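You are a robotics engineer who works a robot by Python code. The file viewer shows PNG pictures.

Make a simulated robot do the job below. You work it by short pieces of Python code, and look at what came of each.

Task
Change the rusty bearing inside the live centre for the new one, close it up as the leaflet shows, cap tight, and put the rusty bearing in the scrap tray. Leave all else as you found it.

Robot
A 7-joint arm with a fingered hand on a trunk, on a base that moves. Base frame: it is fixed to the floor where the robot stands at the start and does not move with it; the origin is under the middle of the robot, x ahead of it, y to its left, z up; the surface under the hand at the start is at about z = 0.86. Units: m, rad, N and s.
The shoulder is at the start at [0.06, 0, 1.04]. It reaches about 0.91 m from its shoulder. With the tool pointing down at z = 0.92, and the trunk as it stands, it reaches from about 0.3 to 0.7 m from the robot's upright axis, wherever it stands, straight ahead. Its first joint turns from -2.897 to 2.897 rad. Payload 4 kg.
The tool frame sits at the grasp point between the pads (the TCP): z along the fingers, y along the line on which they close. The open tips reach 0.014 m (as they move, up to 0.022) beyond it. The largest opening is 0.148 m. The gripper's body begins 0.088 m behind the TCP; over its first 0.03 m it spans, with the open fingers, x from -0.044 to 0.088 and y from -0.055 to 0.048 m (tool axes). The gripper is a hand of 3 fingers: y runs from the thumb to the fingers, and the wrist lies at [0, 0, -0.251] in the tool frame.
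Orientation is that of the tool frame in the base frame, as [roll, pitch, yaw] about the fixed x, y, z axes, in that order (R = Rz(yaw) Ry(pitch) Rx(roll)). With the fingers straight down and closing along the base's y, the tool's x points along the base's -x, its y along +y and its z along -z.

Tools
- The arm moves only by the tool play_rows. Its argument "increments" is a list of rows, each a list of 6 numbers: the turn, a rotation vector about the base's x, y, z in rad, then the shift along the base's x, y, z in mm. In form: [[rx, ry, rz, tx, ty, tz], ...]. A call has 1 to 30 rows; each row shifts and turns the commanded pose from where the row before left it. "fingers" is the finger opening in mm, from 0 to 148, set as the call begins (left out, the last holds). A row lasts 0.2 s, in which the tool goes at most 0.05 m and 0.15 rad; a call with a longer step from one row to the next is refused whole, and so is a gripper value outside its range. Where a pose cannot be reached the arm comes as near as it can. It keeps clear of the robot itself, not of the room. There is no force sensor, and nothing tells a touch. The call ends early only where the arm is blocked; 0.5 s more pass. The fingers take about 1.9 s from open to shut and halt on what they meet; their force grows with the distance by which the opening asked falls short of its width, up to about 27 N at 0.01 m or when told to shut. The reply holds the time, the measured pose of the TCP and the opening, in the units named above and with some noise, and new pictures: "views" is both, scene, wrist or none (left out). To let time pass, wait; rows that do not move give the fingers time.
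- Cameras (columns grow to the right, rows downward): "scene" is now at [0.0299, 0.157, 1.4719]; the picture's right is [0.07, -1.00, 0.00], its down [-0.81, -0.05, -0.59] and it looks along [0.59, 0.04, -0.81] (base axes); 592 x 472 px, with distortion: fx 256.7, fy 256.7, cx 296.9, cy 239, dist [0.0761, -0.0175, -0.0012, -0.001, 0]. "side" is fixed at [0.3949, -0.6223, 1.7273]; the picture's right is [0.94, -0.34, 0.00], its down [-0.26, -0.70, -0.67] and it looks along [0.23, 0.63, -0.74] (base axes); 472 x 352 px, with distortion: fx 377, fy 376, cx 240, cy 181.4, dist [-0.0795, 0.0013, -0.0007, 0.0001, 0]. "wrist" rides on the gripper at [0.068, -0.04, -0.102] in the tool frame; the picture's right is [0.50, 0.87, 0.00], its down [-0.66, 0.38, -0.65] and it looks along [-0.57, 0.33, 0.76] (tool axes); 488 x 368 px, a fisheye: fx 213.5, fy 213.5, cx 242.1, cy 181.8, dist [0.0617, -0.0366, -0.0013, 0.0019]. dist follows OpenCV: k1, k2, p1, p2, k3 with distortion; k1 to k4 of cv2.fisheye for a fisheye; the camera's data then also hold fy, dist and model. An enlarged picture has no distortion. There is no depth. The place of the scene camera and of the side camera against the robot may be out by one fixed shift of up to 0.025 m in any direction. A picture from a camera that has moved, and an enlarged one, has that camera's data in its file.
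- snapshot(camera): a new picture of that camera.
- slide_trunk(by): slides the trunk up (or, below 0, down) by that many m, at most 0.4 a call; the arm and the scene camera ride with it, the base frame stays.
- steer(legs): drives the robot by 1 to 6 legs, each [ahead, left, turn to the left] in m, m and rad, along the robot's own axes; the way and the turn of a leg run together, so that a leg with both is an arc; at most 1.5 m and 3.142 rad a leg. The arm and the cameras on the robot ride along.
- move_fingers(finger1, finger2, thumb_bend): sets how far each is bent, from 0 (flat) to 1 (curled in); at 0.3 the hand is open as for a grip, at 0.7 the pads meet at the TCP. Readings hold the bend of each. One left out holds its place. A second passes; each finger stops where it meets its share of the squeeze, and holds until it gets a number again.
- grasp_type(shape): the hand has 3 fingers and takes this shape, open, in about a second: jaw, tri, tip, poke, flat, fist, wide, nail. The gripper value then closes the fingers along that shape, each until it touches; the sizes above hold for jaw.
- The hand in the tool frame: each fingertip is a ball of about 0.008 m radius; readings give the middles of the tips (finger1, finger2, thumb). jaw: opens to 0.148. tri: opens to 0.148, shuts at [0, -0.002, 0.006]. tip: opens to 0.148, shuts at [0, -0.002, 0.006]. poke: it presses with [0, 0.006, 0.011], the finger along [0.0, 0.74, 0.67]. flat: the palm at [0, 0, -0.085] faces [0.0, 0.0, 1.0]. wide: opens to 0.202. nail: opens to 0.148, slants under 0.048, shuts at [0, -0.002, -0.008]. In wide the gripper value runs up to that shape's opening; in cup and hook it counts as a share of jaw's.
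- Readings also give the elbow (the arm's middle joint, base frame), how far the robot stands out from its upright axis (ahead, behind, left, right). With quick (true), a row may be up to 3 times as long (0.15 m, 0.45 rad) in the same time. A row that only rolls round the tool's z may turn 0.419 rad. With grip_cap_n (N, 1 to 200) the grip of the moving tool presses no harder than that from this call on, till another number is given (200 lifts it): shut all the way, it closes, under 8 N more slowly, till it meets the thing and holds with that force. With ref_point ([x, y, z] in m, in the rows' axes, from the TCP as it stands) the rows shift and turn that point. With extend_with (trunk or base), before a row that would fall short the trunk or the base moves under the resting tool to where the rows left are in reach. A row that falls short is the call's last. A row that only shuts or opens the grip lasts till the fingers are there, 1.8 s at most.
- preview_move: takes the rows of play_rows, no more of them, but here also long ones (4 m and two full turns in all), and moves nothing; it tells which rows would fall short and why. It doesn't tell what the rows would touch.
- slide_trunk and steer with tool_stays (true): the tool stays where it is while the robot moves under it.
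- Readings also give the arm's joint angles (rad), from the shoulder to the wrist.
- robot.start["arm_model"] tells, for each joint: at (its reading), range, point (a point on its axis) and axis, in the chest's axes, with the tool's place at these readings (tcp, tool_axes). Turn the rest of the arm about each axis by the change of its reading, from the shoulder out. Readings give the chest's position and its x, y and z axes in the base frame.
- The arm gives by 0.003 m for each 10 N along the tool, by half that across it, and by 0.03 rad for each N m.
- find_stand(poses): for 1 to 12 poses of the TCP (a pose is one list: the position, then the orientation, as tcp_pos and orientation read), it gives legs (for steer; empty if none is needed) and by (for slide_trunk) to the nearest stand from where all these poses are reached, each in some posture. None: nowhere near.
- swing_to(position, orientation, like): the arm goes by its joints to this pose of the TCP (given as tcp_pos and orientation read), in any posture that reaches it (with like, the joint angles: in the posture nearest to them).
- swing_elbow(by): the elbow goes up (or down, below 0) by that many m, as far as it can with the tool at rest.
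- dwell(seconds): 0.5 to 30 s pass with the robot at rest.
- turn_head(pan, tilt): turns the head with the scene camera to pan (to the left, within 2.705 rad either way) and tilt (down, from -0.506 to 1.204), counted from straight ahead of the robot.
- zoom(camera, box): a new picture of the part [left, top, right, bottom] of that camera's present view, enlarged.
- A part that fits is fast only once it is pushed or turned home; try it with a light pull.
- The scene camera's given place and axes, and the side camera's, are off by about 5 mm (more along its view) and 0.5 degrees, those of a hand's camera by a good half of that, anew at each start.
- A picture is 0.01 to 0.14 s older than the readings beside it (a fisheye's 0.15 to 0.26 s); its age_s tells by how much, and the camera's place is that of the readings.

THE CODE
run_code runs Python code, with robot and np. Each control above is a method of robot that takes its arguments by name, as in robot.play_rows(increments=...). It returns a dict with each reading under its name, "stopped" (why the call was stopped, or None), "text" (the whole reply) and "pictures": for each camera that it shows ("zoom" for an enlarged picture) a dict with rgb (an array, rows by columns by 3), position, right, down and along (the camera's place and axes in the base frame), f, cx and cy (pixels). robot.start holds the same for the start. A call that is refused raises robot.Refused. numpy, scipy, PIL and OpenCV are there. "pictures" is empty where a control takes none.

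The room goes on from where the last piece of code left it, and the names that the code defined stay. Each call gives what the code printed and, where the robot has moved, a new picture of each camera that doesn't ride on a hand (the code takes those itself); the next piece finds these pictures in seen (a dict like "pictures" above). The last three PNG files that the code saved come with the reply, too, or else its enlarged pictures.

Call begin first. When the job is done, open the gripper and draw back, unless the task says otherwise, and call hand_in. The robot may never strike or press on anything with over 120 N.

Request:
begin()

```text
The code runs in /workdir/runs/start0.
t: 0.0
tcp_pos: [0.3932, -0.1939, 1.1753]
orientation: [3.141, 0.0, -3.141]
width: 0.1477
shape: jaw
bend: [0.3, 0.3, 0.3]
fingertips: [[0.0707, 0.0406, 0.0058], [-0.0714, 0.0402, 0.0062], [0.0004, -0.0823, 0.0062]]
joint angles: [-0.021, 0.098, -0.609, 1.433, 0.056, 1.627, -2.154]
elbow: [0.1225, -0.0218, 1.3713]
trunk travel left (down, up): [-0.475, 0.115]
robot x, y, heading: [0.0017, 0.0007, 0.003]
stands out: [0.475, 0.285, 0.333, 0.285]
chest position: [0.0005, 0.0003, 1.0404]
chest axes: [[1.0, 0.0, 0.0], [0.0, 1.0, 0.0], [0.0, 0.0, 1.0]]
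head pan, tilt: [0.066, 0.941]
at 0 s; pictures: scene, side
```

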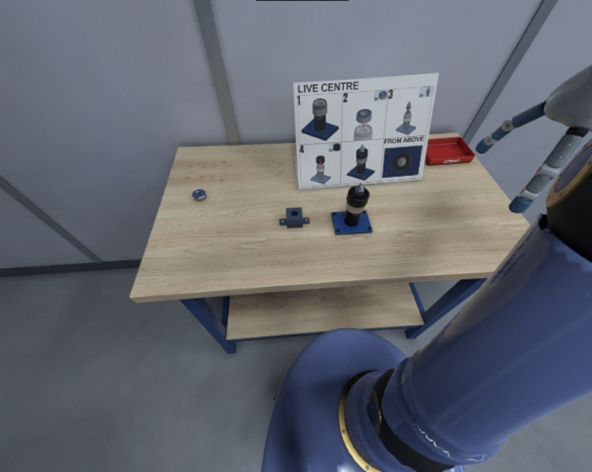

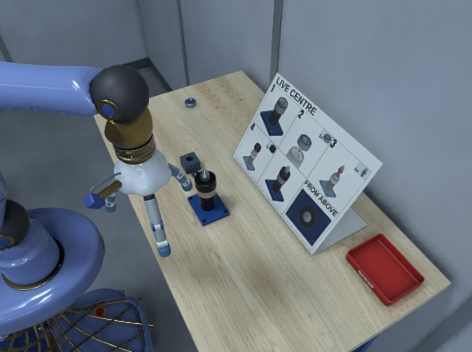

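```python
from PIL import Image
import cv2, json
def save(p,name,scale=1):
    im=Image.fromarray(p['rgb'] if isinstance(p,dict) else p)
    if scale!=1: im=im.resize((int(im.width*scale),int(im.height*scale)),Image.LANCZOS)
    im.save(name)
r=robot.zoom(camera='scene',box=[285,65,445,195]); save(r['pictures']['zoom'],'z1.png',1.6)
print(r['text'])
r=robot.zoom(camera='side',box=[225,65,390,260]); save(r['pictures']['zoom'],'z2.png',1.6)
r=robot.zoom(camera='scene',box=[270,170,390,250]); save(r['pictures']['zoom'],'z3.png',1.6)
print({k:(v if k!='pictures' else None) for k,v in robot.start.items()})
```

```text
3.78 times; it has an f, cx and cy of its own
{'stopped': None, 'text': 't: 0.0\ntcp_pos: [0.3932, -0.1939, 1.1753]\norientation: [3.141, 0.0, -3.141]\nwidth: 0.1477\nshape: jaw\nbend: [0.3, 0.3, 0.3]\nfingertips: [[0.0707, 0.0406, 0.0058], [-0.0714, 0.0402, 0.0062], [0.0004, -0.0823, 0.0062]]\njoint angles: [-0.021, 0.098, -0.609, 1.433, 0.056, 1.627, -2.154]\nelbow: [0.1225, -0.0218, 1.3713]\ntrunk travel left (down, up): [-0.475, 0.115]\nrobot x, y, heading: [0.0017, 0.0007, 0.003]\nstands out: [0.475, 0.285, 0.333, 0.285]\nchest position: [0.0005, 0.0003, 1.0404]\nchest axes: [[1.0, 0.0, 0.0], [0.0, 1.0, 0.0], [0.0, 0.0, 1.0]]\nhead pan, tilt: [0.066, 0.941]', 't': 0.0, 'tcp_pos': [0.3932, -0.1939, 1.1753], 'orientation': [3.141, 0.0, -3.141], 'width': 0.1477, 'shape': 'jaw', 'bend': [0.3, 0.3, 0.3], 'fingertips': [[0.0707, 0.0406, 0.0058], [-0.0714, 0.0402, 0.0062], [0.0004, -0.0823, 0.0062]], 'joint angles': [-0.021, 0.098, -0.609, 1.433, 0.056, 1.627, -2.154], 'elbow': [0.1225, -0.0218, 1.3713], 'trunk travel left (down, up)': [-0.475, 0.115], 'robot x, y, heading': [0.0017, 0.0007, 0.003], 'stands out': [0.475, 0.285, 0.333, 0.285], 'chest position': [0.0005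, 0.0003, 1.0404], 'chest axes': [[1.0, 0.0, 0.0], [0.0, 1.0, 0.0], [0.0, 0.0, 1.0]], 'head pan, tilt': [0.066, 0.941], 'pictures': None, 'arm_model': {'at': [-0.02059, 0.09774, -0.6086, 1.43326, 0.05533, 1.62734, -2.15391], 'range': [[-2.86234, 2.86234], [-1.46608, 2.05949], [-2.56563, 2.56563], [0.03491, 2.56563], [-2.86234, 2.86234], [-2.00713, 2.00713], [-3.00197, 3.00197]], 'point': [[0.06, 0.0, -0.1617], [0.06, 0.0, 0.0002], [0.0698, 0.0002, 0.1007], [0.123, -0.0196, 0.3323], [0.2087, -0.0736, 0.3746], [0.3921, -0.1944, 0.3871], [0.3921, -0.1944, 0.3171]], 'axis': [[0.0, 0.0, -1.0], [-0.0205, 0.9998, 0.0], [0.0976, 0.002, 0.9952], [0.552, 0.832, -0.0558], [0.8337, -0.5493, 0.0571], [0.5502, 0.835, -0.0005], [0.0002, -0.0007, -1.0]], 'slides': [False, False, False, False, False, False, False], 'tcp': [0.3921, -0.1946, 0.1364], 'tool_axes': [[-1.0, -0.0006, -0.0002], [-0.0006, 1.0, -0.0007], [0.0002, -0.0007, -1.0]]}}
at 0 s; pictures: z1.png, z2.png, z3.png
```

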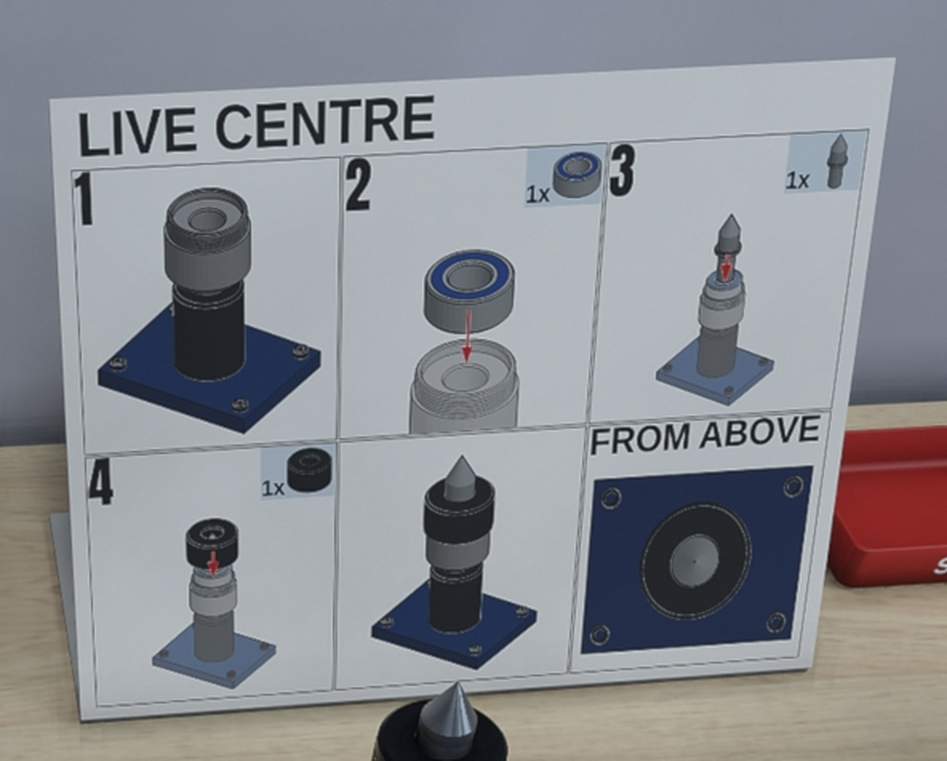

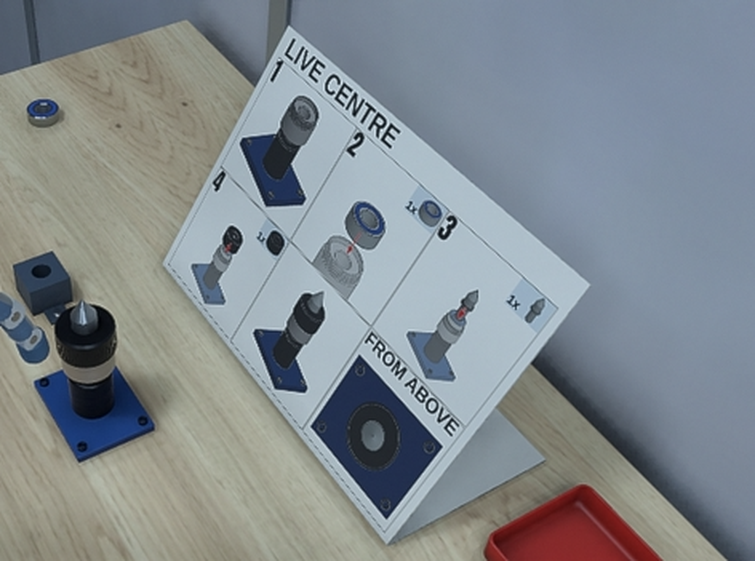

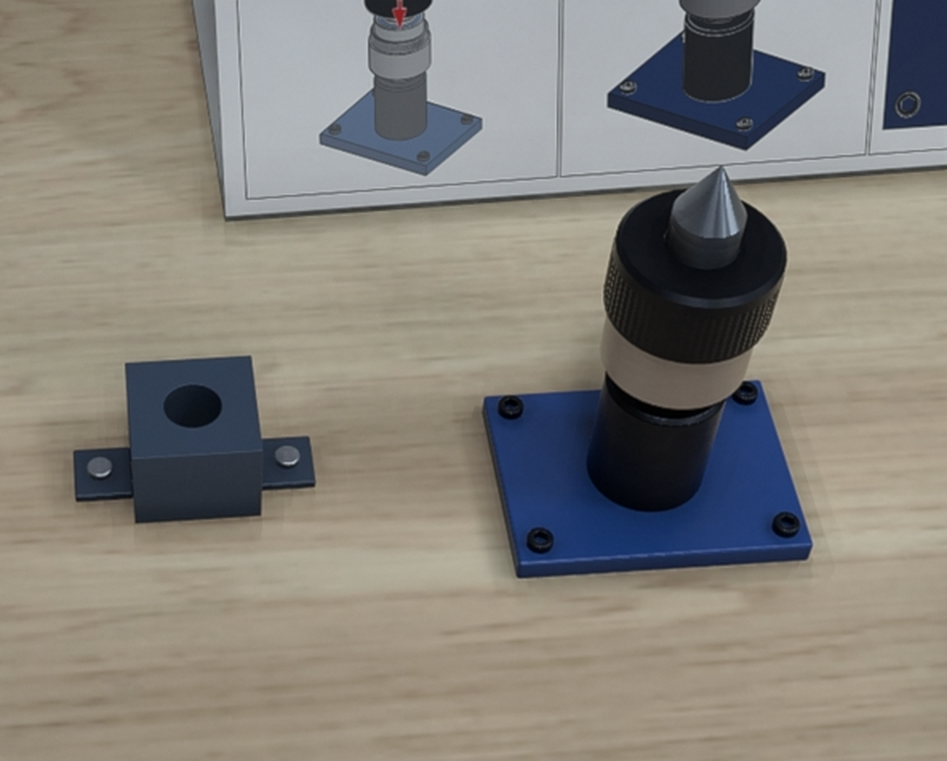

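```python
r=robot.zoom(camera='scene',box=[295,88,390,145]); save(r['pictures']['zoom'],'z1.png',1.8); print(r['text'])
r=robot.zoom(camera='scene',box=[365,82,440,142]); save(r['pictures']['zoom'],'z2.png',1.8)
r=robot.zoom(camera='scene',box=[297,135,390,190]); save(r['pictures']['zoom'],'z3.png',1.8)
```

```text
6.35 times; it has an f, cx and cy of its own
at 0 s; pictures: z1.png, z2.png, z3.png
```

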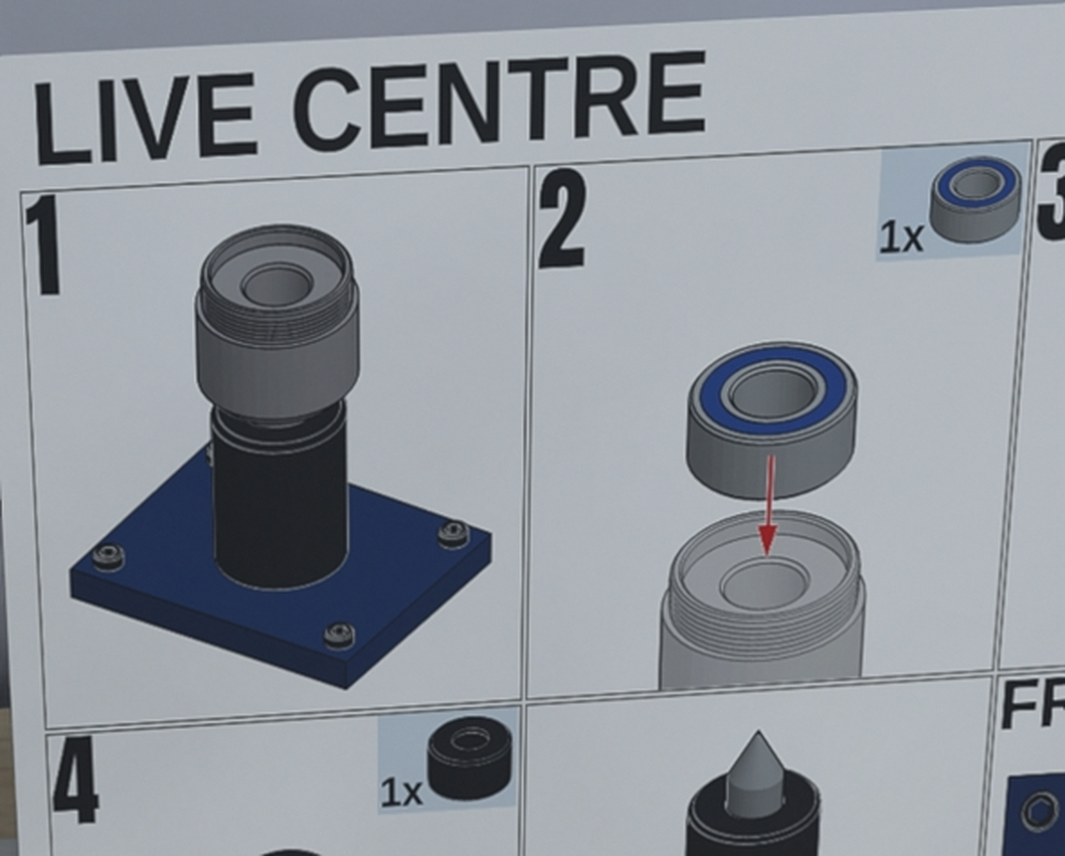

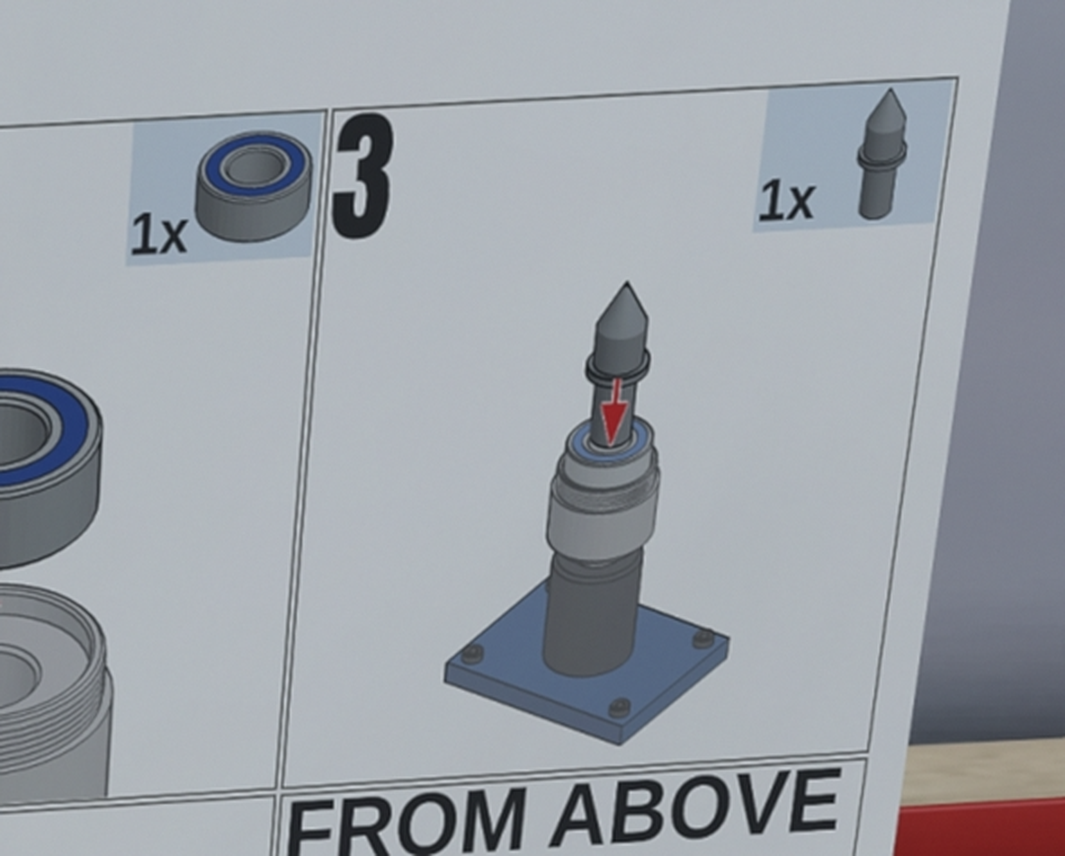

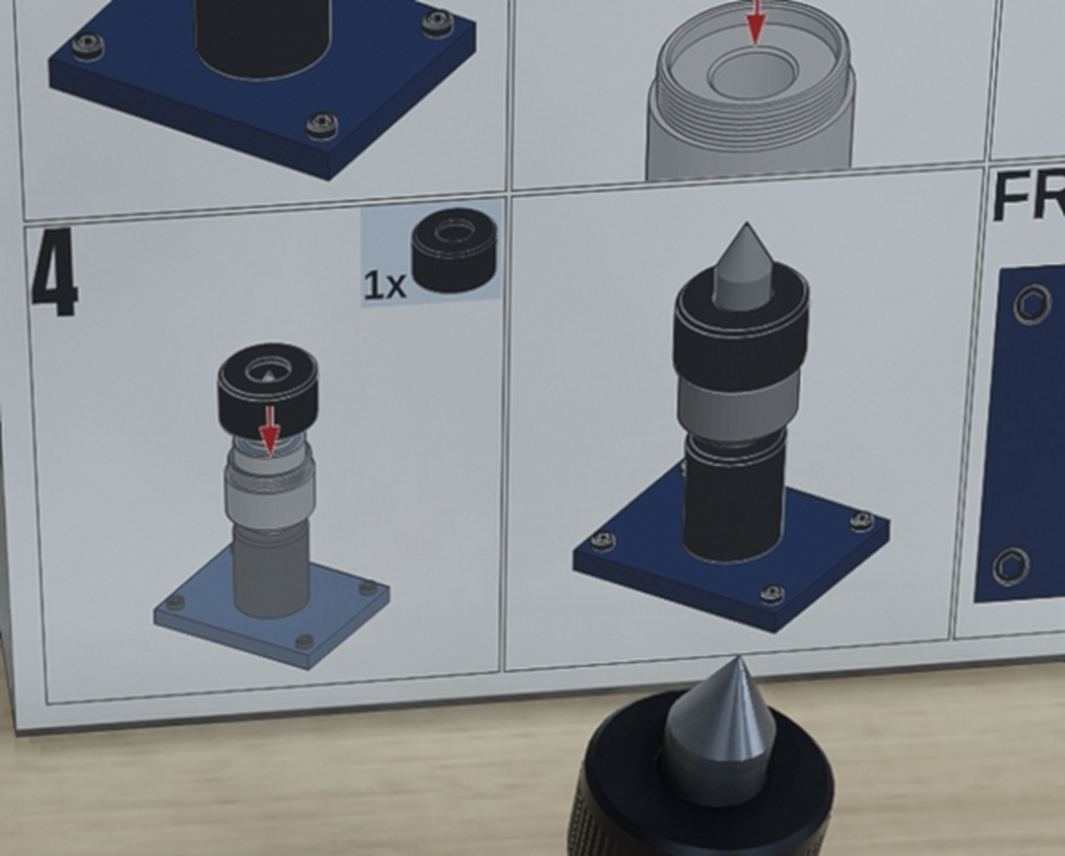

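```python
from scipy.spatial.transform import Rotation as Rot
np.set_printoptions(precision=4,suppress=True,linewidth=150)
for k,p in robot.start['pictures'].items():
    print(k,{a:(b if a!='rgb' else b.shape) for a,b in p.items()})
r=robot.snapshot(camera='wrist'); p=r['pictures']['wrist']; print(r.keys()); print({a:(b if a!='rgb' else b.shape) for a,b in p.items()})
save(p,'w.png',2)
r=robot.zoom(camera='scene',box=[270,170,390,250]);p=r['pictures']['zoom'];print({a:(b if a!='rgb' else b.shape) for a,b in p.items()})
```

```text
scene {'position': array([0.0299, 0.157 , 1.4719]), 'right': array([ 0.0659, -0.9978,  0.    ]), 'down': array([-0.8061, -0.0532, -0.5894]), 'along': array([ 0.5881,  0.0388, -0.8078]), 'f': 256.7, 'cx': 296.9, 'cy': 239.0, 'fy': 256.7, 'dist': array([ 0.0761, -0.0175, -0.0012, -0.001 ,  0.    ]), 'model': 'radial', 'age_s': 0.022, 'rgb': (472, 592, 3)}
wrist {'position': array([ 0.3247, -0.2327,  1.2766]), 'right': array([-0.4988,  0.8667, -0.0026]), 'down': array([0.6551, 0.3789, 0.6537]), 'along': array([ 0.5676,  0.3243, -0.7567]), 'f': 213.5, 'cx': 242.1, 'cy': 181.8, 'fy': 213.5, 'dist': array([ 0.0617, -0.0366, -0.0013,  0.0019]), 'model': 'fisheye', 'age_s': 0.173, 'rgb': (368, 488, 3)}
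side {'position': array([ 0.3949, -0.6223,  1.7273]), 'right': array([ 0.9387, -0.3448,  0.    ]), 'down': array([-0.256 , -0.6968, -0.67  ]), 'along': array([ 0.231 ,  0.6289, -0.7424]), 'f': 377.0, 'cx': 240.0, 'cy': 181.4, 'fy': 376.0, 'dist': array([-0.0795,  0.0013, -0.0007,  0.0001,  0.    ]), 'model': 'radial', 'age_s': 0.042, 'rgb': (352, 472, 3)}
dict_keys(['stopped', 'text', 'taken', 'pictures'])
{'position': array([ 0.3247, -0.2327,  1.2766]), 'right': array([-0.4988,  0.8667, -0.0026]), 'down': array([0.6551, 0.3789, 0.6537]), 'along': array([ 0.5676,  0.3243, -0.7567]), 'f': 213.5, 'cx': 242.1, 'cy': 181.8, 'fy': 213.5, 'dist': array([ 0.0617, -0.0366, -0.0013,  0.0019]), 'model': 'fisheye', 'age_s': 0.173, 'rgb': (368, 488, 3)}
{'position': array([0.0299, 0.157 , 1.4719]), 'right': array([ 0.0659, -0.9978,  0.    ]), 'down': array([-0.8061, -0.0532, -0.5894]), 'along': array([ 0.5881,  0.0388, -0.8078]), 'f': 1275.1, 'cx': 133.5, 'cy': 380.9, 'age_s': 0.022, 'rgb': (476, 592, 3)}
at 0 s; pictures: w.png
```

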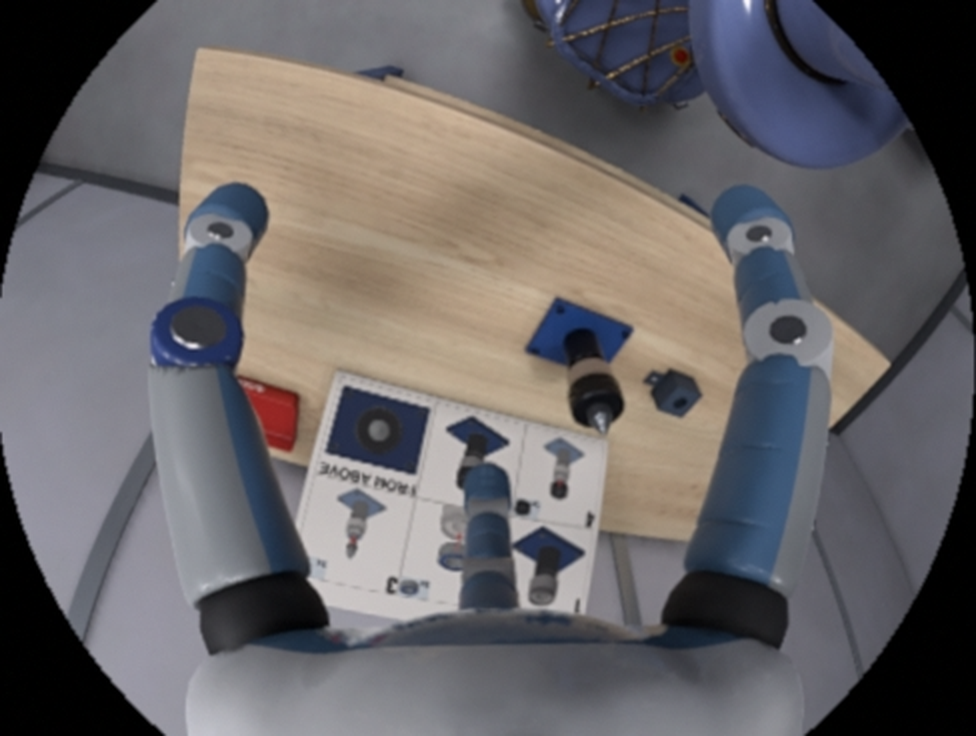

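```python
def ray(p,u,v):
    fx=p['f']; fy=p.get('fy',fx)
    K=np.array([[fx,0,p['cx']],[0,fy,p['cy']],[0,0,1.]])
    m=p.get('model')
    if m=='fisheye':
        x,y=cv2.fisheye.undistortPoints(np.array([[[u,v]]],float),K,np.array(p['dist'],float))[0,0]
    elif m=='radial':
        x,y=cv2.undistortPoints(np.array([[[u,v]]],float),K,np.array(p['dist'],float))[0,0]
    else:
        x,y=(u-p['cx'])/fx,(v-p['cy'])/fy
    d=x*np.array(p['right'])+y*np.array(p['down'])+np.array(p['along'])
    return np.array(p['position'],float),d/np.linalg.norm(d)
def proj(p,X):
    X=np.atleast_2d(np.array(X,float))-np.array(p['position'])
    c=np.stack([X@p['right'],X@p['down'],X@p['along']],1)
    fx=p['f']; fy=p.get('fy',fx)
    K=np.array([[fx,0,p['cx']],[0,fy,p['cy']],[0,0,1.]])
    m=p.get('model')
    if m=='fisheye':
        return cv2.fisheye.projectPoints(c[None],np.zeros(3),np.zeros(3),K,np.array(p['dist'],float))[0].reshape(-1,2)
    if m=='radial':
        return cv2.projectPoints(c,np.zeros(3),np.zeros(3),K,np.array(p['dist'],float))[0].reshape(-1,2)
    return np.stack([fx*c[:,0]/c[:,2]+p['cx'],fy*c[:,1]/c[:,2]+p['cy']],1)
def onz(p,u,v,z):
    o,d=ray(p,u,v); return o+d*(z-o[2])/d[2]
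def tri(rays):
    A=np.zeros((3,3));b=np.zeros(3)
    for o,d in rays:
        M=np.eye(3)-np.outer(d,d);A+=M;b+=M@o
    X=np.linalg.solve(A,b)
    return X,np.array([np.linalg.norm(np.cross(X-o,d)) for o,d in rays])
S=robot.start['pictures']
print('tip',tri([ray(S['scene'],361,183),ray(S['side'],204,168),ray(S['wrist'],303,217)]))
print('tip',tri([ray(S['scene'],361,183),ray(S['wrist'],303,217)]))
print('holder',tri([ray(S['scene'],294.5,212),ray(S['side'],191,158),ray(S['wrist'],341,201)]))
print('bearing',tri([ray(S['scene'],199,193),ray(S['side'],191,101)]))
print('tray',tri([ray(S['scene'],448,151),ray(S['side'],384,272)]))
for n,uv in dict(b1=(334,235),b2=(372,232),b3=(366,211),b4=(331,213),l1=(298,190),l2=(423,180),t1=(130,298),t2=(178,147),t3=(455,133)).items():
    print(n,onz(S['scene'],*uv,0.86))
print('leaf top L',tri([ray(S['scene'],293,83),ray(S['side'],277,72)]))
print('leaf top R',tri([ray(S['scene'],438,73),ray(S['side'],384,163)]))
```

```text
tip (array([0.5377, 0.0298, 1.0283]), array([0.0012, 0.0117, 0.011 ]))
tip (array([0.5411, 0.0263, 1.02  ]), array([0.004, 0.004]))
holder (array([0.5359, 0.1992, 0.9095]), array([0.0018, 0.0114, 0.0109]))
bearing (array([0.6166, 0.5103, 0.8961]), array([0.0076, 0.0076]))
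tray (array([ 0.8796, -0.328 ,  0.8949]), array([0.0046, 0.0046]))
b1 [0.4974 0.077  0.86  ]
b2 [ 0.516  -0.0362  0.86  ]
b3 [ 0.5999 -0.026   0.86  ]
b4 [0.5846 0.0849 0.86  ]
l1 [0.6823 0.1962 0.86  ]
l2 [ 0.7561 -0.2329  0.86  ]
t1 [0.2686 0.584  0.86  ]
t2 [0.8838 0.6736 0.86  ]
t3 [ 1.0433 -0.4141  0.86  ]
leaf top L (array([0.8156, 0.2226, 1.1409]), array([0.0079, 0.0079]))
leaf top R (array([ 0.8919, -0.1882,  1.1377]), array([0.0064, 0.0064]))
at 0 s; pictures: none, as the robot has not moved
```

```python
def Rof(o): return Rot.from_euler('xyz',o).as_matrix()
def Rdown(yaw): return Rot.from_euler('xyz',[np.pi,0,yaw]).as_matrix()
cmd={'p':np.array(robot.start['tcp_pos'],float),'R':Rof(robot.start['orientation'])}
last=robot.start
def brief(r):
    print('t',r['t'],'tcp',r['tcp_pos'],'ori',r['orientation'],'w',r['width'],'bend',r['bend'],'q',r['joint angles'],'stop',r['stopped'])
def rows(inc,**kw):
    global last
    inc=[list(map(float,x)) for x in inc]
    for i in range(0,len(inc),30):
        ch=inc[i:i+30]
        r=robot.play_rows(increments=ch,**kw); last=r
        for x in ch:
            cmd['p']=cmd['p']+np.array(x[3:])/1000; cmd['R']=Rot.from_rotvec(x[:3]).as_matrix()@cmd['R']
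        if r['stopped']:
            print('STOPPED',r['stopped']); print(r['text'])
            cmd['p']=np.array(r['tcp_pos'],float); cmd['R']=Rof(r['orientation'])
            break
    return r
def plan(p=None,R=None,step=0.03,rstep=0.12):
    dp=(np.array(p,float)-cmd['p']) if p is not None else np.zeros(3)
    rv=Rot.from_matrix(R@cmd['R'].T).as_rotvec() if R is not None else np.zeros(3)
    n=max(1,int(np.ceil(np.linalg.norm(dp)/step-1e-9)),int(np.ceil(np.linalg.norm(rv)/rstep-1e-9)))
    return [list(rv/n)+list(dp*1000/n)]*n
def goto(p=None,R=None,step=0.03,rstep=0.12,**kw):
    return rows(plan(p,R,step,rstep),**kw)
def shift(d,step=0.01,**kw): return goto(cmd['p']+np.array(d),step=step,**kw)
def spin(a,rstep=0.25,dz=0,**kw):
    n=max(1,int(np.ceil(abs(a)/rstep-1e-9)))
    ax=-cmd['R'][:,2]
    return rows([list(ax*a/n)+[0,0,dz*1000/n]]*n,**kw)
def hold(n=1,**kw): return rows([[0]*6]*n,**kw)
def snap(c='wrist'): return robot.snapshot(camera=c)['pictures'][c]
def zoom(c,box): return robot.zoom(camera=c,box=[int(round(b)) for b in box])['pictures']['zoom']
r=goto([0.54,0.03,1.13],Rdown(np.pi)); print(r['text'])
for i in range(5): brief(hold())
p=snap(); save(p,'w.png',2)
```

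```text
t: 2.5
tcp_pos: [0.54, 0.0285, 1.1312]
orientation: [-3.14, -0.002, -3.141]
width: 0.1477
shape: jaw
bend: [0.3, 0.3, 0.3]
fingertips: [[0.0707, 0.0406, 0.0058], [-0.0714, 0.0402, 0.0062], [0.0004, -0.0823, 0.0062]]
joint angles: [-0.298, 0.396, -0.365, 1.171, 0.136, 1.599, -1.607]
elbow: [0.2159, 0.0329, 1.3381]
joints allow a turn about the tool's z of: [5.061, -1.396]
trunk travel left (down, up): [-0.475, 0.115]
robot x, y, heading: [0.0017, 0.0007, 0.003]
stands out: [0.623, 0.285, 0.333, 0.261]
chest position: [0.0004, 0.0003, 1.0404]
chest axes: [[1.0, 0.0, 0.0001], [0.0, 1.0, 0.0], [-0.0001, 0.0, 1.0]]
head pan, tilt: [0.066, 0.941]
t 2.8 tcp [0.5399, 0.0284, 1.1312] ori [3.141, 0.0, -3.141] w 0.1477 bend [0.3, 0.3, 0.3] q [-0.298, 0.394, -0.365, 1.175, 0.136, 1.597, -1.607] stop None
t 3.1 tcp [0.5399, 0.0283, 1.1312] ori [3.141, 0.0, -3.141] w 0.1477 bend [0.3, 0.3, 0.3] q [-0.298, 0.394, -0.365, 1.175, 0.136, 1.595, -1.607] stop None
t 3.4 tcp [0.5399, 0.0282, 1.1312] ori [3.141, 0.0, -3.141] w 0.1477 bend [0.3, 0.3, 0.3] q [-0.298, 0.394, -0.365, 1.175, 0.136, 1.595, -1.607] stop None
t 3.7 tcp [0.5399, 0.0282, 1.1312] ori [3.141, 0.0, -3.141] w 0.1477 bend [0.3, 0.3, 0.3] q [-0.298, 0.394, -0.365, 1.175, 0.136, 1.595, -1.607] stop None
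t 4.0 tcp [0.5399, 0.0282, 1.1312] ori [3.141, 0.0, -3.141] w 0.1477 bend [0.3, 0.3, 0.3] q [-0.298, 0.394, -0.365, 1.175, 0.136, 1.595, -1.607] stop None
at 4 s; pictures: scene, side, w.png
```

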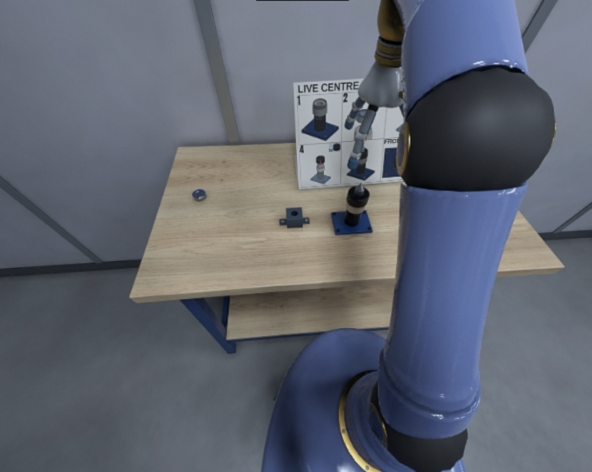

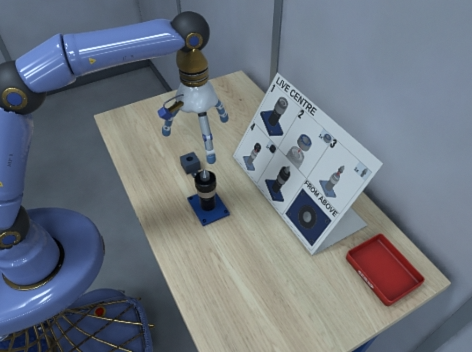

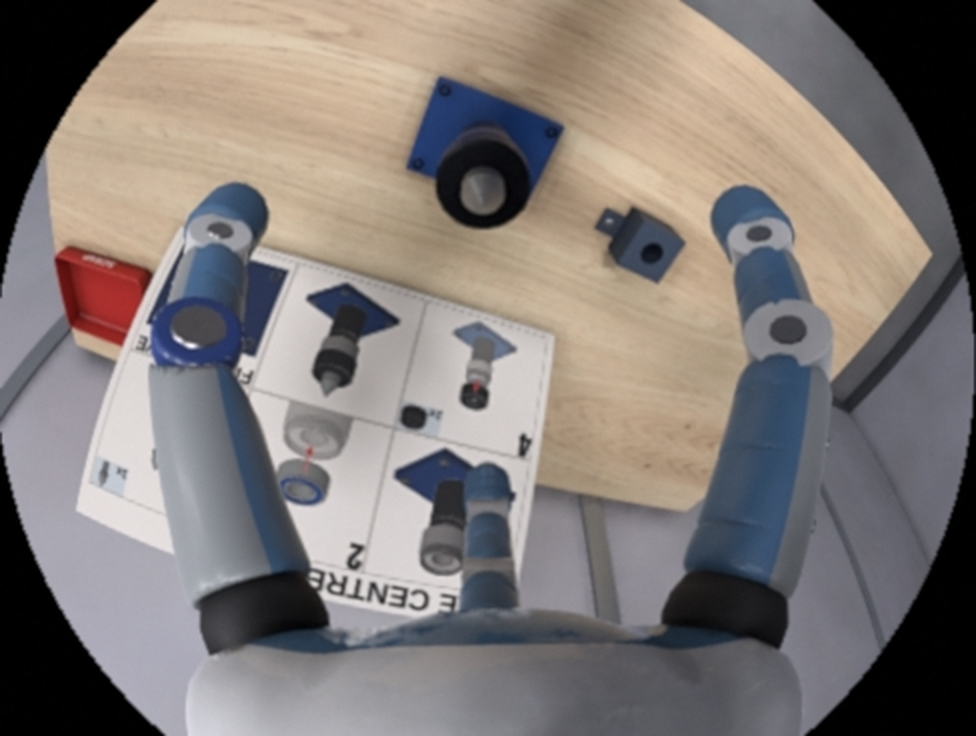

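```python
def zoomat(c,X,half=40,base=None):
    b=base if base is not None else snap(c)
    u,v=proj(b,X)[0]
    H,W=b['rgb'].shape[:2]
    hw=half; hh=half*H/W
    u=np.clip(u,hw,W-hw); v=np.clip(v,hh,H-hh)
    return zoom(c,[u-hw,v-hh,u+hw,v+hh])
D={}
D['c0']=zoomat('wrist',[0.54,0.028,0.97],60)
r=goto([0.52,0.22,1.08]); hold(2); brief(last)
D['h0']=zoomat('wrist',[0.535,0.2,0.89],42)
r=goto([0.52,0.38,1.03]); hold(2); brief(last)
D['w1']=snap()
D['b0']=zoomat('wrist',[0.63,0.52,0.87],42)
save(D['c0'],'a.png',2);save(D['h0'],'b.png',2);save(D['b0'],'c.png',2)
print({a:(b if a!='rgb' else b.shape) for a,b in D['b0'].items()})
print({a:(b if a!='rgb' else b.shape) for a,b in D['w1'].items()})
```

```text
t 6.3 tcp [0.5201, 0.2202, 1.0821] ori [-3.139, 0.001, -3.141] w 0.1477 bend [0.3, 0.3, 0.3] q [-0.625, 0.475, -0.283, 1.194, 0.127, 1.491, -1.21] stop None
t 8.4 tcp [0.519, 0.3789, 1.0326] ori [-3.142, -0.001, 3.141] w 0.1477 bend [0.3, 0.3, 0.3] q [-0.763, 0.834, -0.199, 0.723, 0.147, 1.595, -0.939] stop None
{'position': array([0.4505, 0.3385, 1.1352]), 'right': array([-0.5019,  0.8649,  0.0006]), 'down': array([0.6558, 0.3802, 0.6522]), 'along': array([ 0.5638,  0.3277, -0.7581]), 'f': 1178.7, 'cx': 17.4, 'cy': 195.7, 'age_s': 0.178, 'rgb': (488, 488, 3)}
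{'position': array([0.4505, 0.3385, 1.1352]), 'right': array([-0.5019,  0.8649,  0.0006]), 'down': array([0.6558, 0.3802, 0.6522]), 'along': array([ 0.5638,  0.3277, -0.7581]), 'f': 213.5, 'cx': 242.1, 'cy': 181.8, 'fy': 213.5, 'dist': array([ 0.0617, -0.0366, -0.0013,  0.0019]), 'model': 'fisheye', 'age_s': 0.178, 'rgb': (368, 488, 3)}
at 8 s; pictures: scene, side, a.png, b.png, c.png
```

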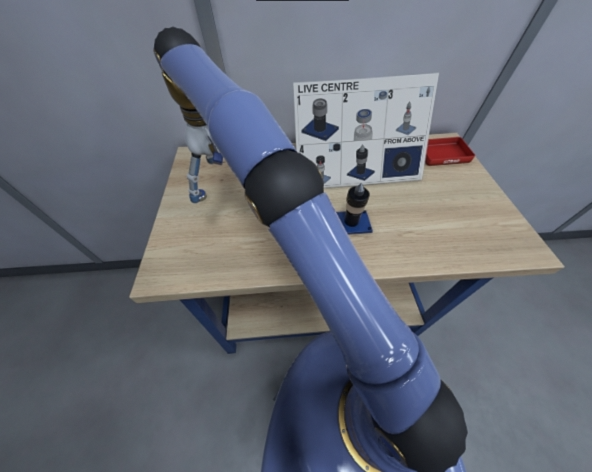

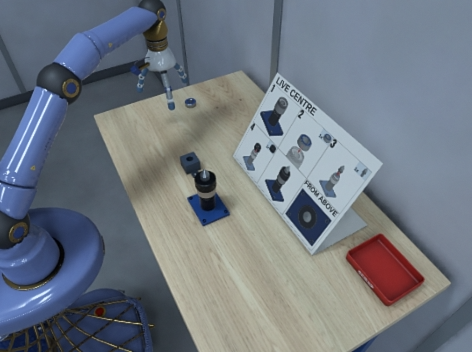

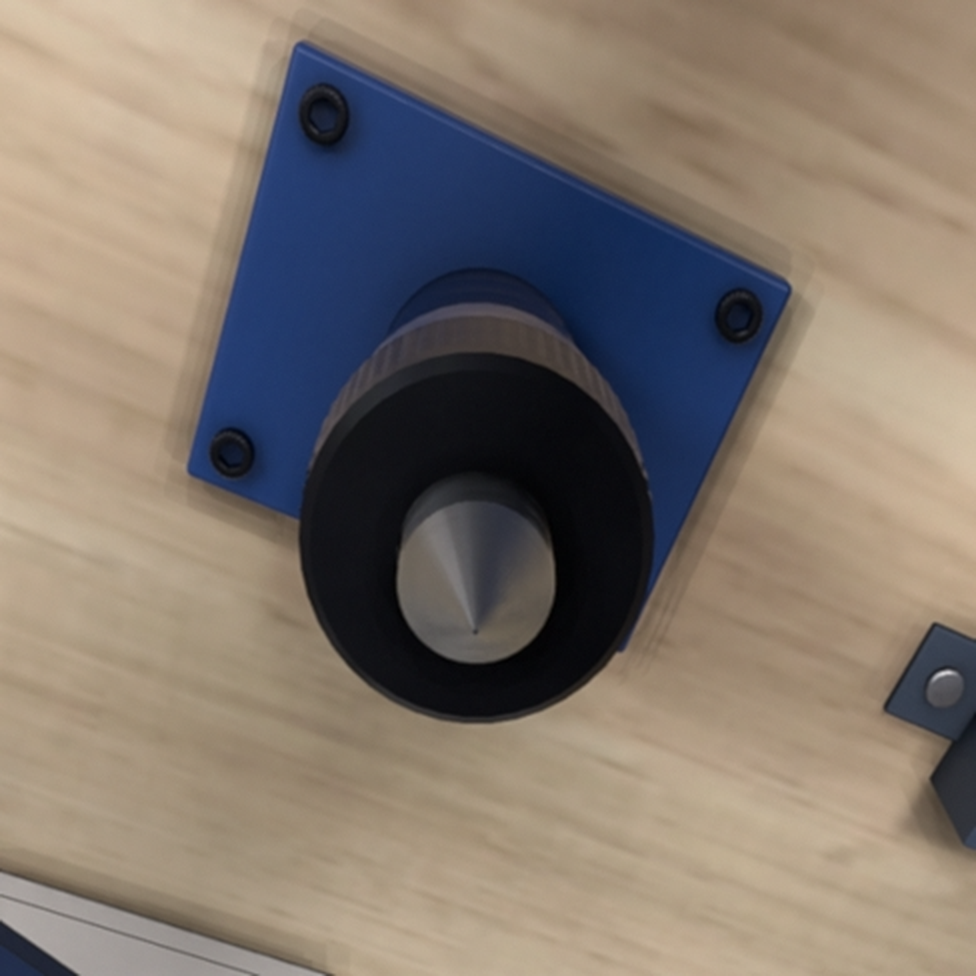

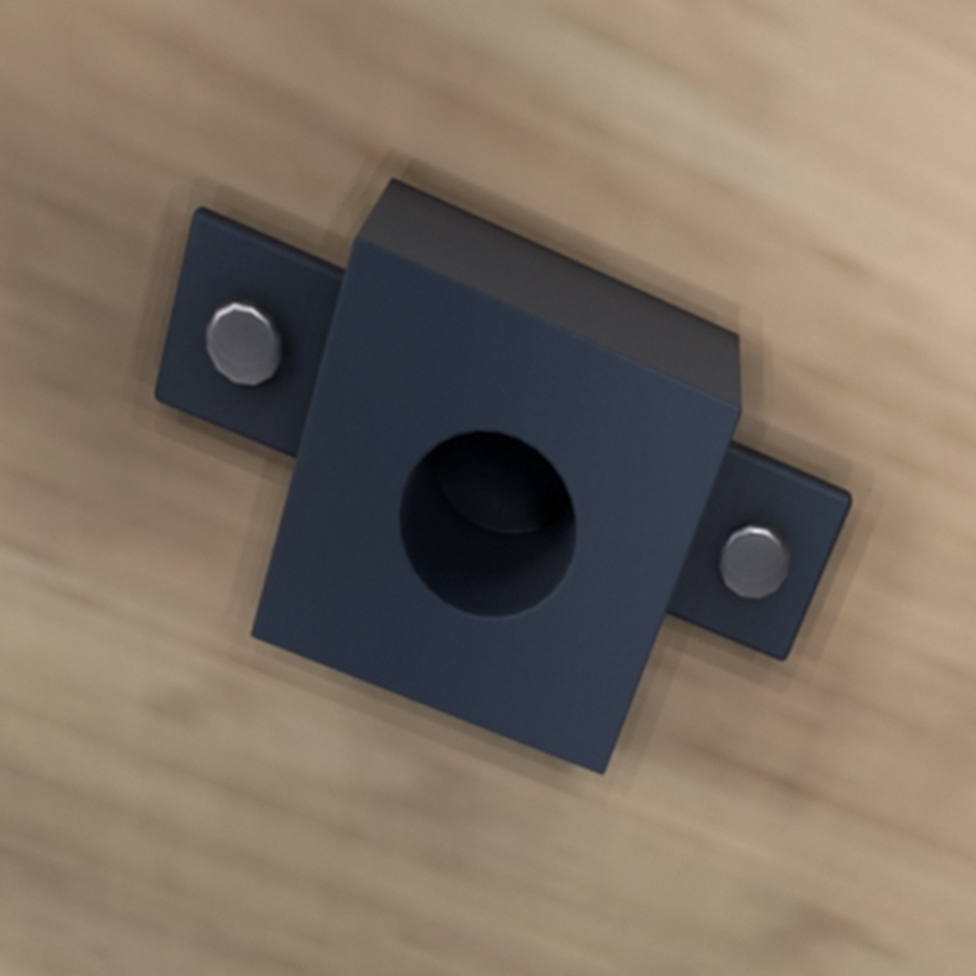

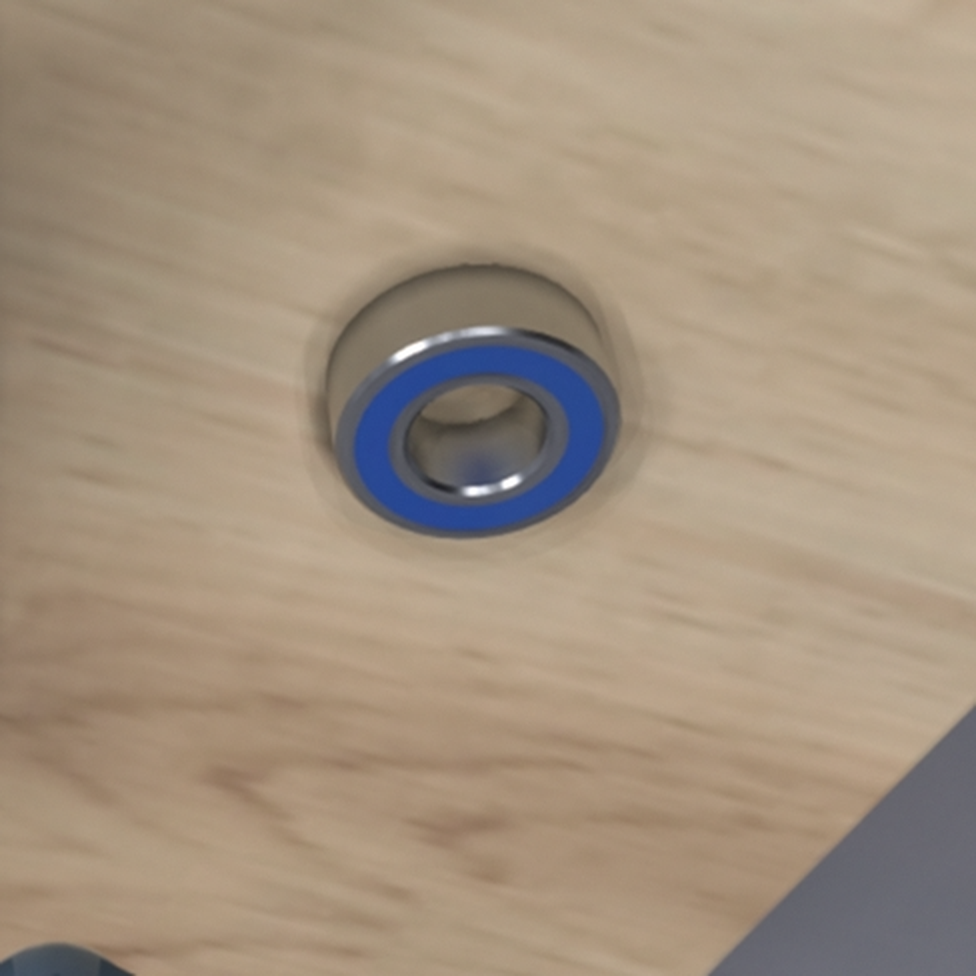

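```python
print('bearing top',onz(D['b0'],238.5,216.5,0.876))
print('hole',onz(D['h0'],244,261.5,0.895))
print('tip',tri([ray(D['c0'],237.5,315.5),ray(S['wrist'],303,217)]))
print('edge', [onz(S['wrist'],u/2,v/2,0.86) for u,v in [(198,48),(385,80),(680,205),(890,365)]])
o=[np.pi,0,np.pi]
r=robot.find_stand(poses=[[0.62,0.51,0.87]+o,[0.62,0.51,0.95]+o,[0.54,0.03,0.96]+o,[0.54,0.03,1.12]+o,[0.535,0.2,0.92]+o]); print(r['text'])
r=robot.find_stand(poses=[[0.88,-0.33,0.89]+o]); print(r['text'])
save(D['w1'],'a.png',2)
```

```text
bearing top [0.6176 0.511  0.876 ]
hole [0.5342 0.1971 0.895 ]
tip (array([0.5399, 0.0265, 1.0161]), array([0.0006, 0.0006]))
edge [array([ 0.4235, -0.5005,  0.86  ]), array([ 0.3886, -0.3006,  0.86  ]), array([0.3421, 0.0144, 0.86  ]), array([0.2736, 0.5809, 0.86  ])]
legs: [[0.075, 0.3, 0.0]]
by: 0.1
legs: [[0.525, -0.75, 0.0]]
by: 0.0
at 8 s; pictures: scene, side, a.png
```

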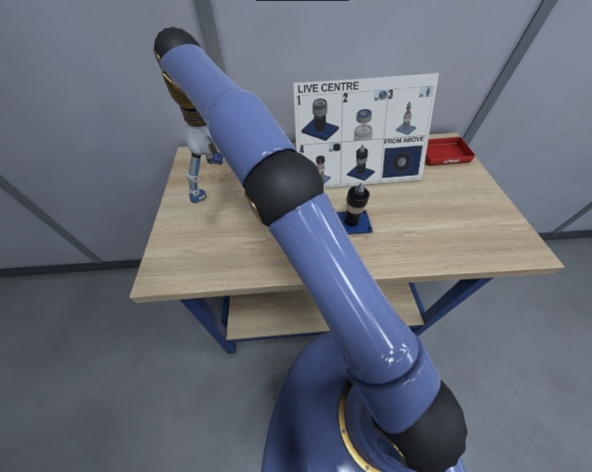

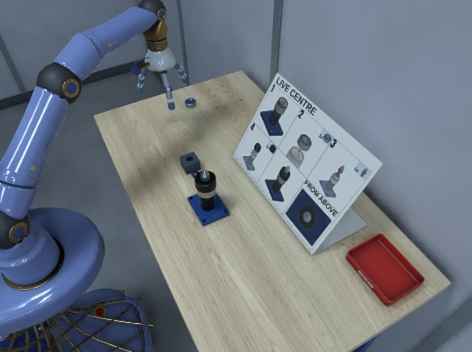

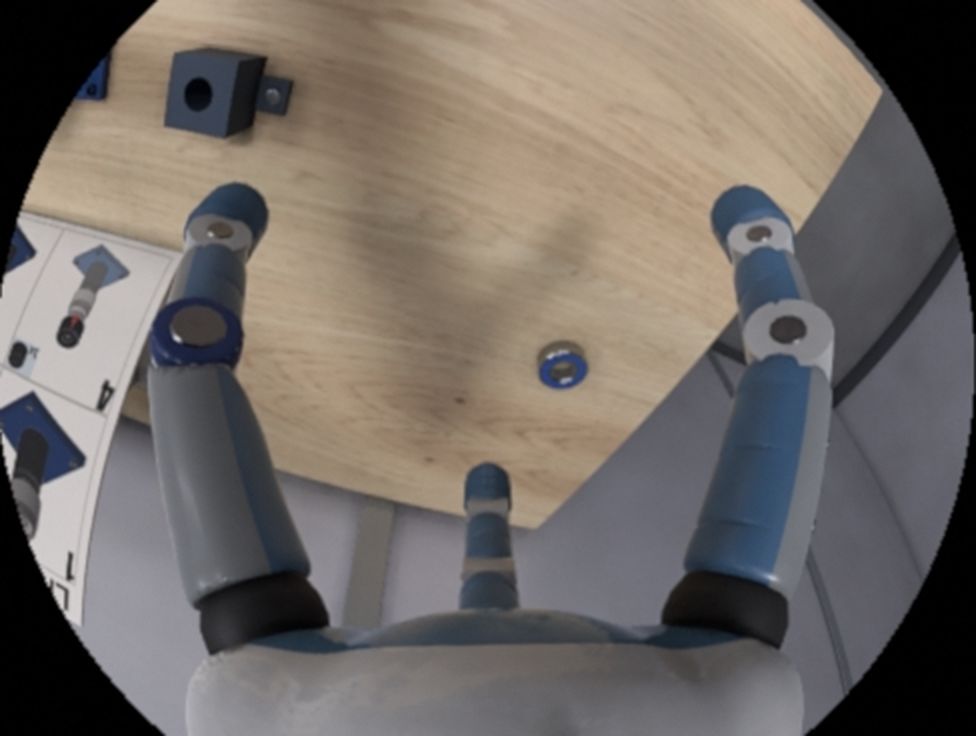

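```python
goto([0.48,0.3,1.13]); goto([0.48,0.0,1.13])
r=robot.steer(legs=[[-0.002,0.26,0.0]]); print(r['text'])
r=robot.slide_trunk(by=0.08); print(r['text'])
cmd['p']=np.array(r['tcp_pos'],float); cmd['R']=Rof(r['orientation'])
```

```text
t: 14.5
tcp_pos: [0.4777, 0.2623, 1.131]
orientation: [-3.14, -0.001, 3.14]
width: 0.1477
shape: jaw
bend: [0.3, 0.3, 0.3]
fingertips: [[0.0707, 0.0406, 0.0058], [-0.0714, 0.0402, 0.0062], [0.0004, -0.0823, 0.0062]]
joint angles: [-0.337, 0.187, -0.405, 1.457, 0.072, 1.511, -1.637]
elbow: [0.1536, 0.2828, 1.3642]
trunk travel left (down, up): [-0.475, 0.115]
robot x, y, heading: [0.0013, 0.2661, -0.006]
stands out: [0.562, 0.286, 0.334, 0.288]
chest position: [-0.0014, 0.2647, 1.0396]
chest axes: [[1.0, -0.0029, 0.0001], [0.0029, 1.0, -0.0002], [-0.0001, 0.0003, 1.0]]
head pan, tilt: [0.066, 0.941]
t: 16.0
tcp_pos: [0.4777, 0.2624, 1.2108]
orientation: [-3.14, -0.001, 3.14]
width: 0.1477
shape: jaw
bend: [0.3, 0.3, 0.3]
fingertips: [[0.0707, 0.0406, 0.0058], [-0.0714, 0.0402, 0.0062], [0.0004, -0.0823, 0.0062]]
joint angles: [-0.333, 0.188, -0.4, 1.456, 0.072, 1.513, -1.635]
elbow: [0.1565, 0.2824, 1.4448]
trunk travel left (down, up): [-0.555, 0.035]
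robot x, y, heading: [0.0013, 0.2658, -0.006]
stands out: [0.562, 0.286, 0.333, 0.288]
chest position: [-0.0026, 0.2651, 1.1195]
chest axes: [[1.0, -0.0029, -0.0001], [0.0029, 1.0, -0.0001], [0.0001, 0.0001, 1.0]]
head pan, tilt: [0.066, 0.941]
at 16 s; pictures: scene, side
```

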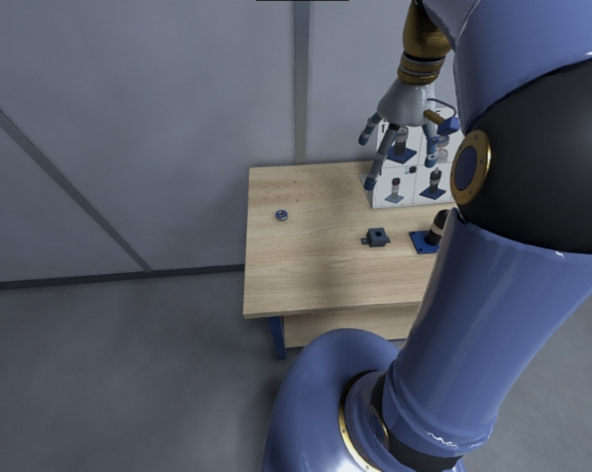

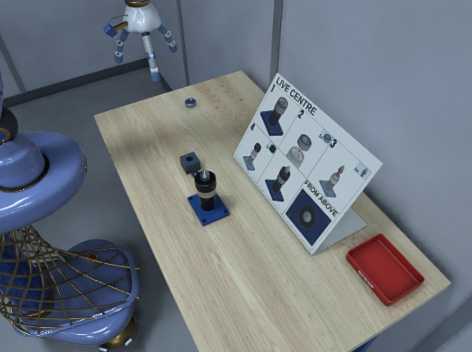

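```python
def meas(n=2):
    P=[];Rs=[]
    for i in range(n):
        r=hold(); P.append(r['tcp_pos']); Rs.append(Rof(r['orientation']))
    return np.mean(P,0),Rot.from_matrix(np.array(Rs)).mean().as_matrix()
def look(X,half=42,settle=2):
    if settle: hold(settle)
    z=zoomat('wrist',X,half)
    z['tcp']=np.array(last['tcp_pos']); z['R']=Rof(last['orientation']); z['q']=last['joint angles']
    return z
robot.turn_head(pan=-0.35,tilt=0.94)
goto([0.54,0.028,1.14],Rdown(np.pi)); goto([0.54,0.028,1.07]); hold(2); print(last['text'])
CAL=[]
for i in range(5):
    if i: spin(-1.1)
    CAL.append(look([0.54,0.027,0.98],70)); brief(last)
def montage(ps,name,cols=3,size=None):
    ims=[Image.fromarray(p['rgb'] if isinstance(p,dict) else p) for p in ps]
    if size: ims=[im.resize((size,int(size*im.height/im.width)),Image.LANCZOS) for im in ims]
    w=max(i.width for i in ims);h=max(i.height for i in ims); n=len(ims); rws=(n+cols-1)//cols
    M=Image.new('RGB',(w*min(cols,n),h*rws))
    for k,im in enumerate(ims): M.paste(im,((k%cols)*w,(k//cols)*h))
    M.save(name)
montage(CAL,'a.png')
```

```text
t: 21.1
tcp_pos: [0.5408, 0.0291, 1.0702]
orientation: [-3.142, -0.001, 3.14]
width: 0.1477
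shape: jaw
bend: [0.3, 0.3, 0.3]
fingertips: [[0.0707, 0.0406, 0.0058], [-0.0714, 0.0402, 0.0062], [0.0004, -0.0823, 0.0062]]
joint angles: [0.168, 0.625, -0.463, 1.281, 0.274, 1.297, -2.197]
elbow: [0.2765, 0.2108, 1.3724]
joints allow a turn about the tool's z of: [5.585, -0.873]
trunk travel left (down, up): [-0.555, 0.035]
robot x, y, heading: [0.0013, 0.2659, -0.006]
stands out: [0.626, 0.286, 0.316, 0.325]
chest position: [-0.0026, 0.265, 1.1199]
chest axes: [[1.0, -0.003, -0.0001], [0.003, 1.0, 0.0], [0.0001, 0.0, 1.0]]
head pan, tilt: [-0.349, 0.941]
t 21.6 tcp [0.5408, 0.0291, 1.0702] ori [-3.142, -0.001, 3.14] w 0.1477 bend [0.3, 0.3, 0.3] q [0.168, 0.625, -0.463, 1.281, 0.274, 1.297, -2.197] stop None
t 23.4 tcp [0.5405, 0.0284, 1.0699] ori [3.14, 0.002, 2.041] w 0.1477 bend [0.3, 0.3, 0.3] q [0.044, 0.672, -0.686, 1.283, 0.417, 1.328, -1.192] stop None
t 25.4 tcp [0.5404, 0.0288, 1.07] ori [-3.139, 0.004, 0.936] w 0.1477 bend [0.3, 0.3, 0.3] q [-0.066, 0.745, -0.909, 1.279, 0.572, 1.382, -0.182] stop None
t 27.3 tcp [0.5398, 0.0283, 1.0698] ori [-3.139, 0.003, -0.161] w 0.1477 bend [0.3, 0.3, 0.3] q [-0.15, 0.85, -1.136, 1.279, 0.754, 1.461, 0.815] stop None
t 29.2 tcp [0.5411, 0.0286, 1.0708] ori [-3.141, 0.0, -1.262] w 0.1477 bend [0.3, 0.3, 0.3] q [-0.197, 0.949, -1.314, 1.281, 0.908, 1.539, 1.84] stop None
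at 29 s; pictures: scene, side, a.png
```

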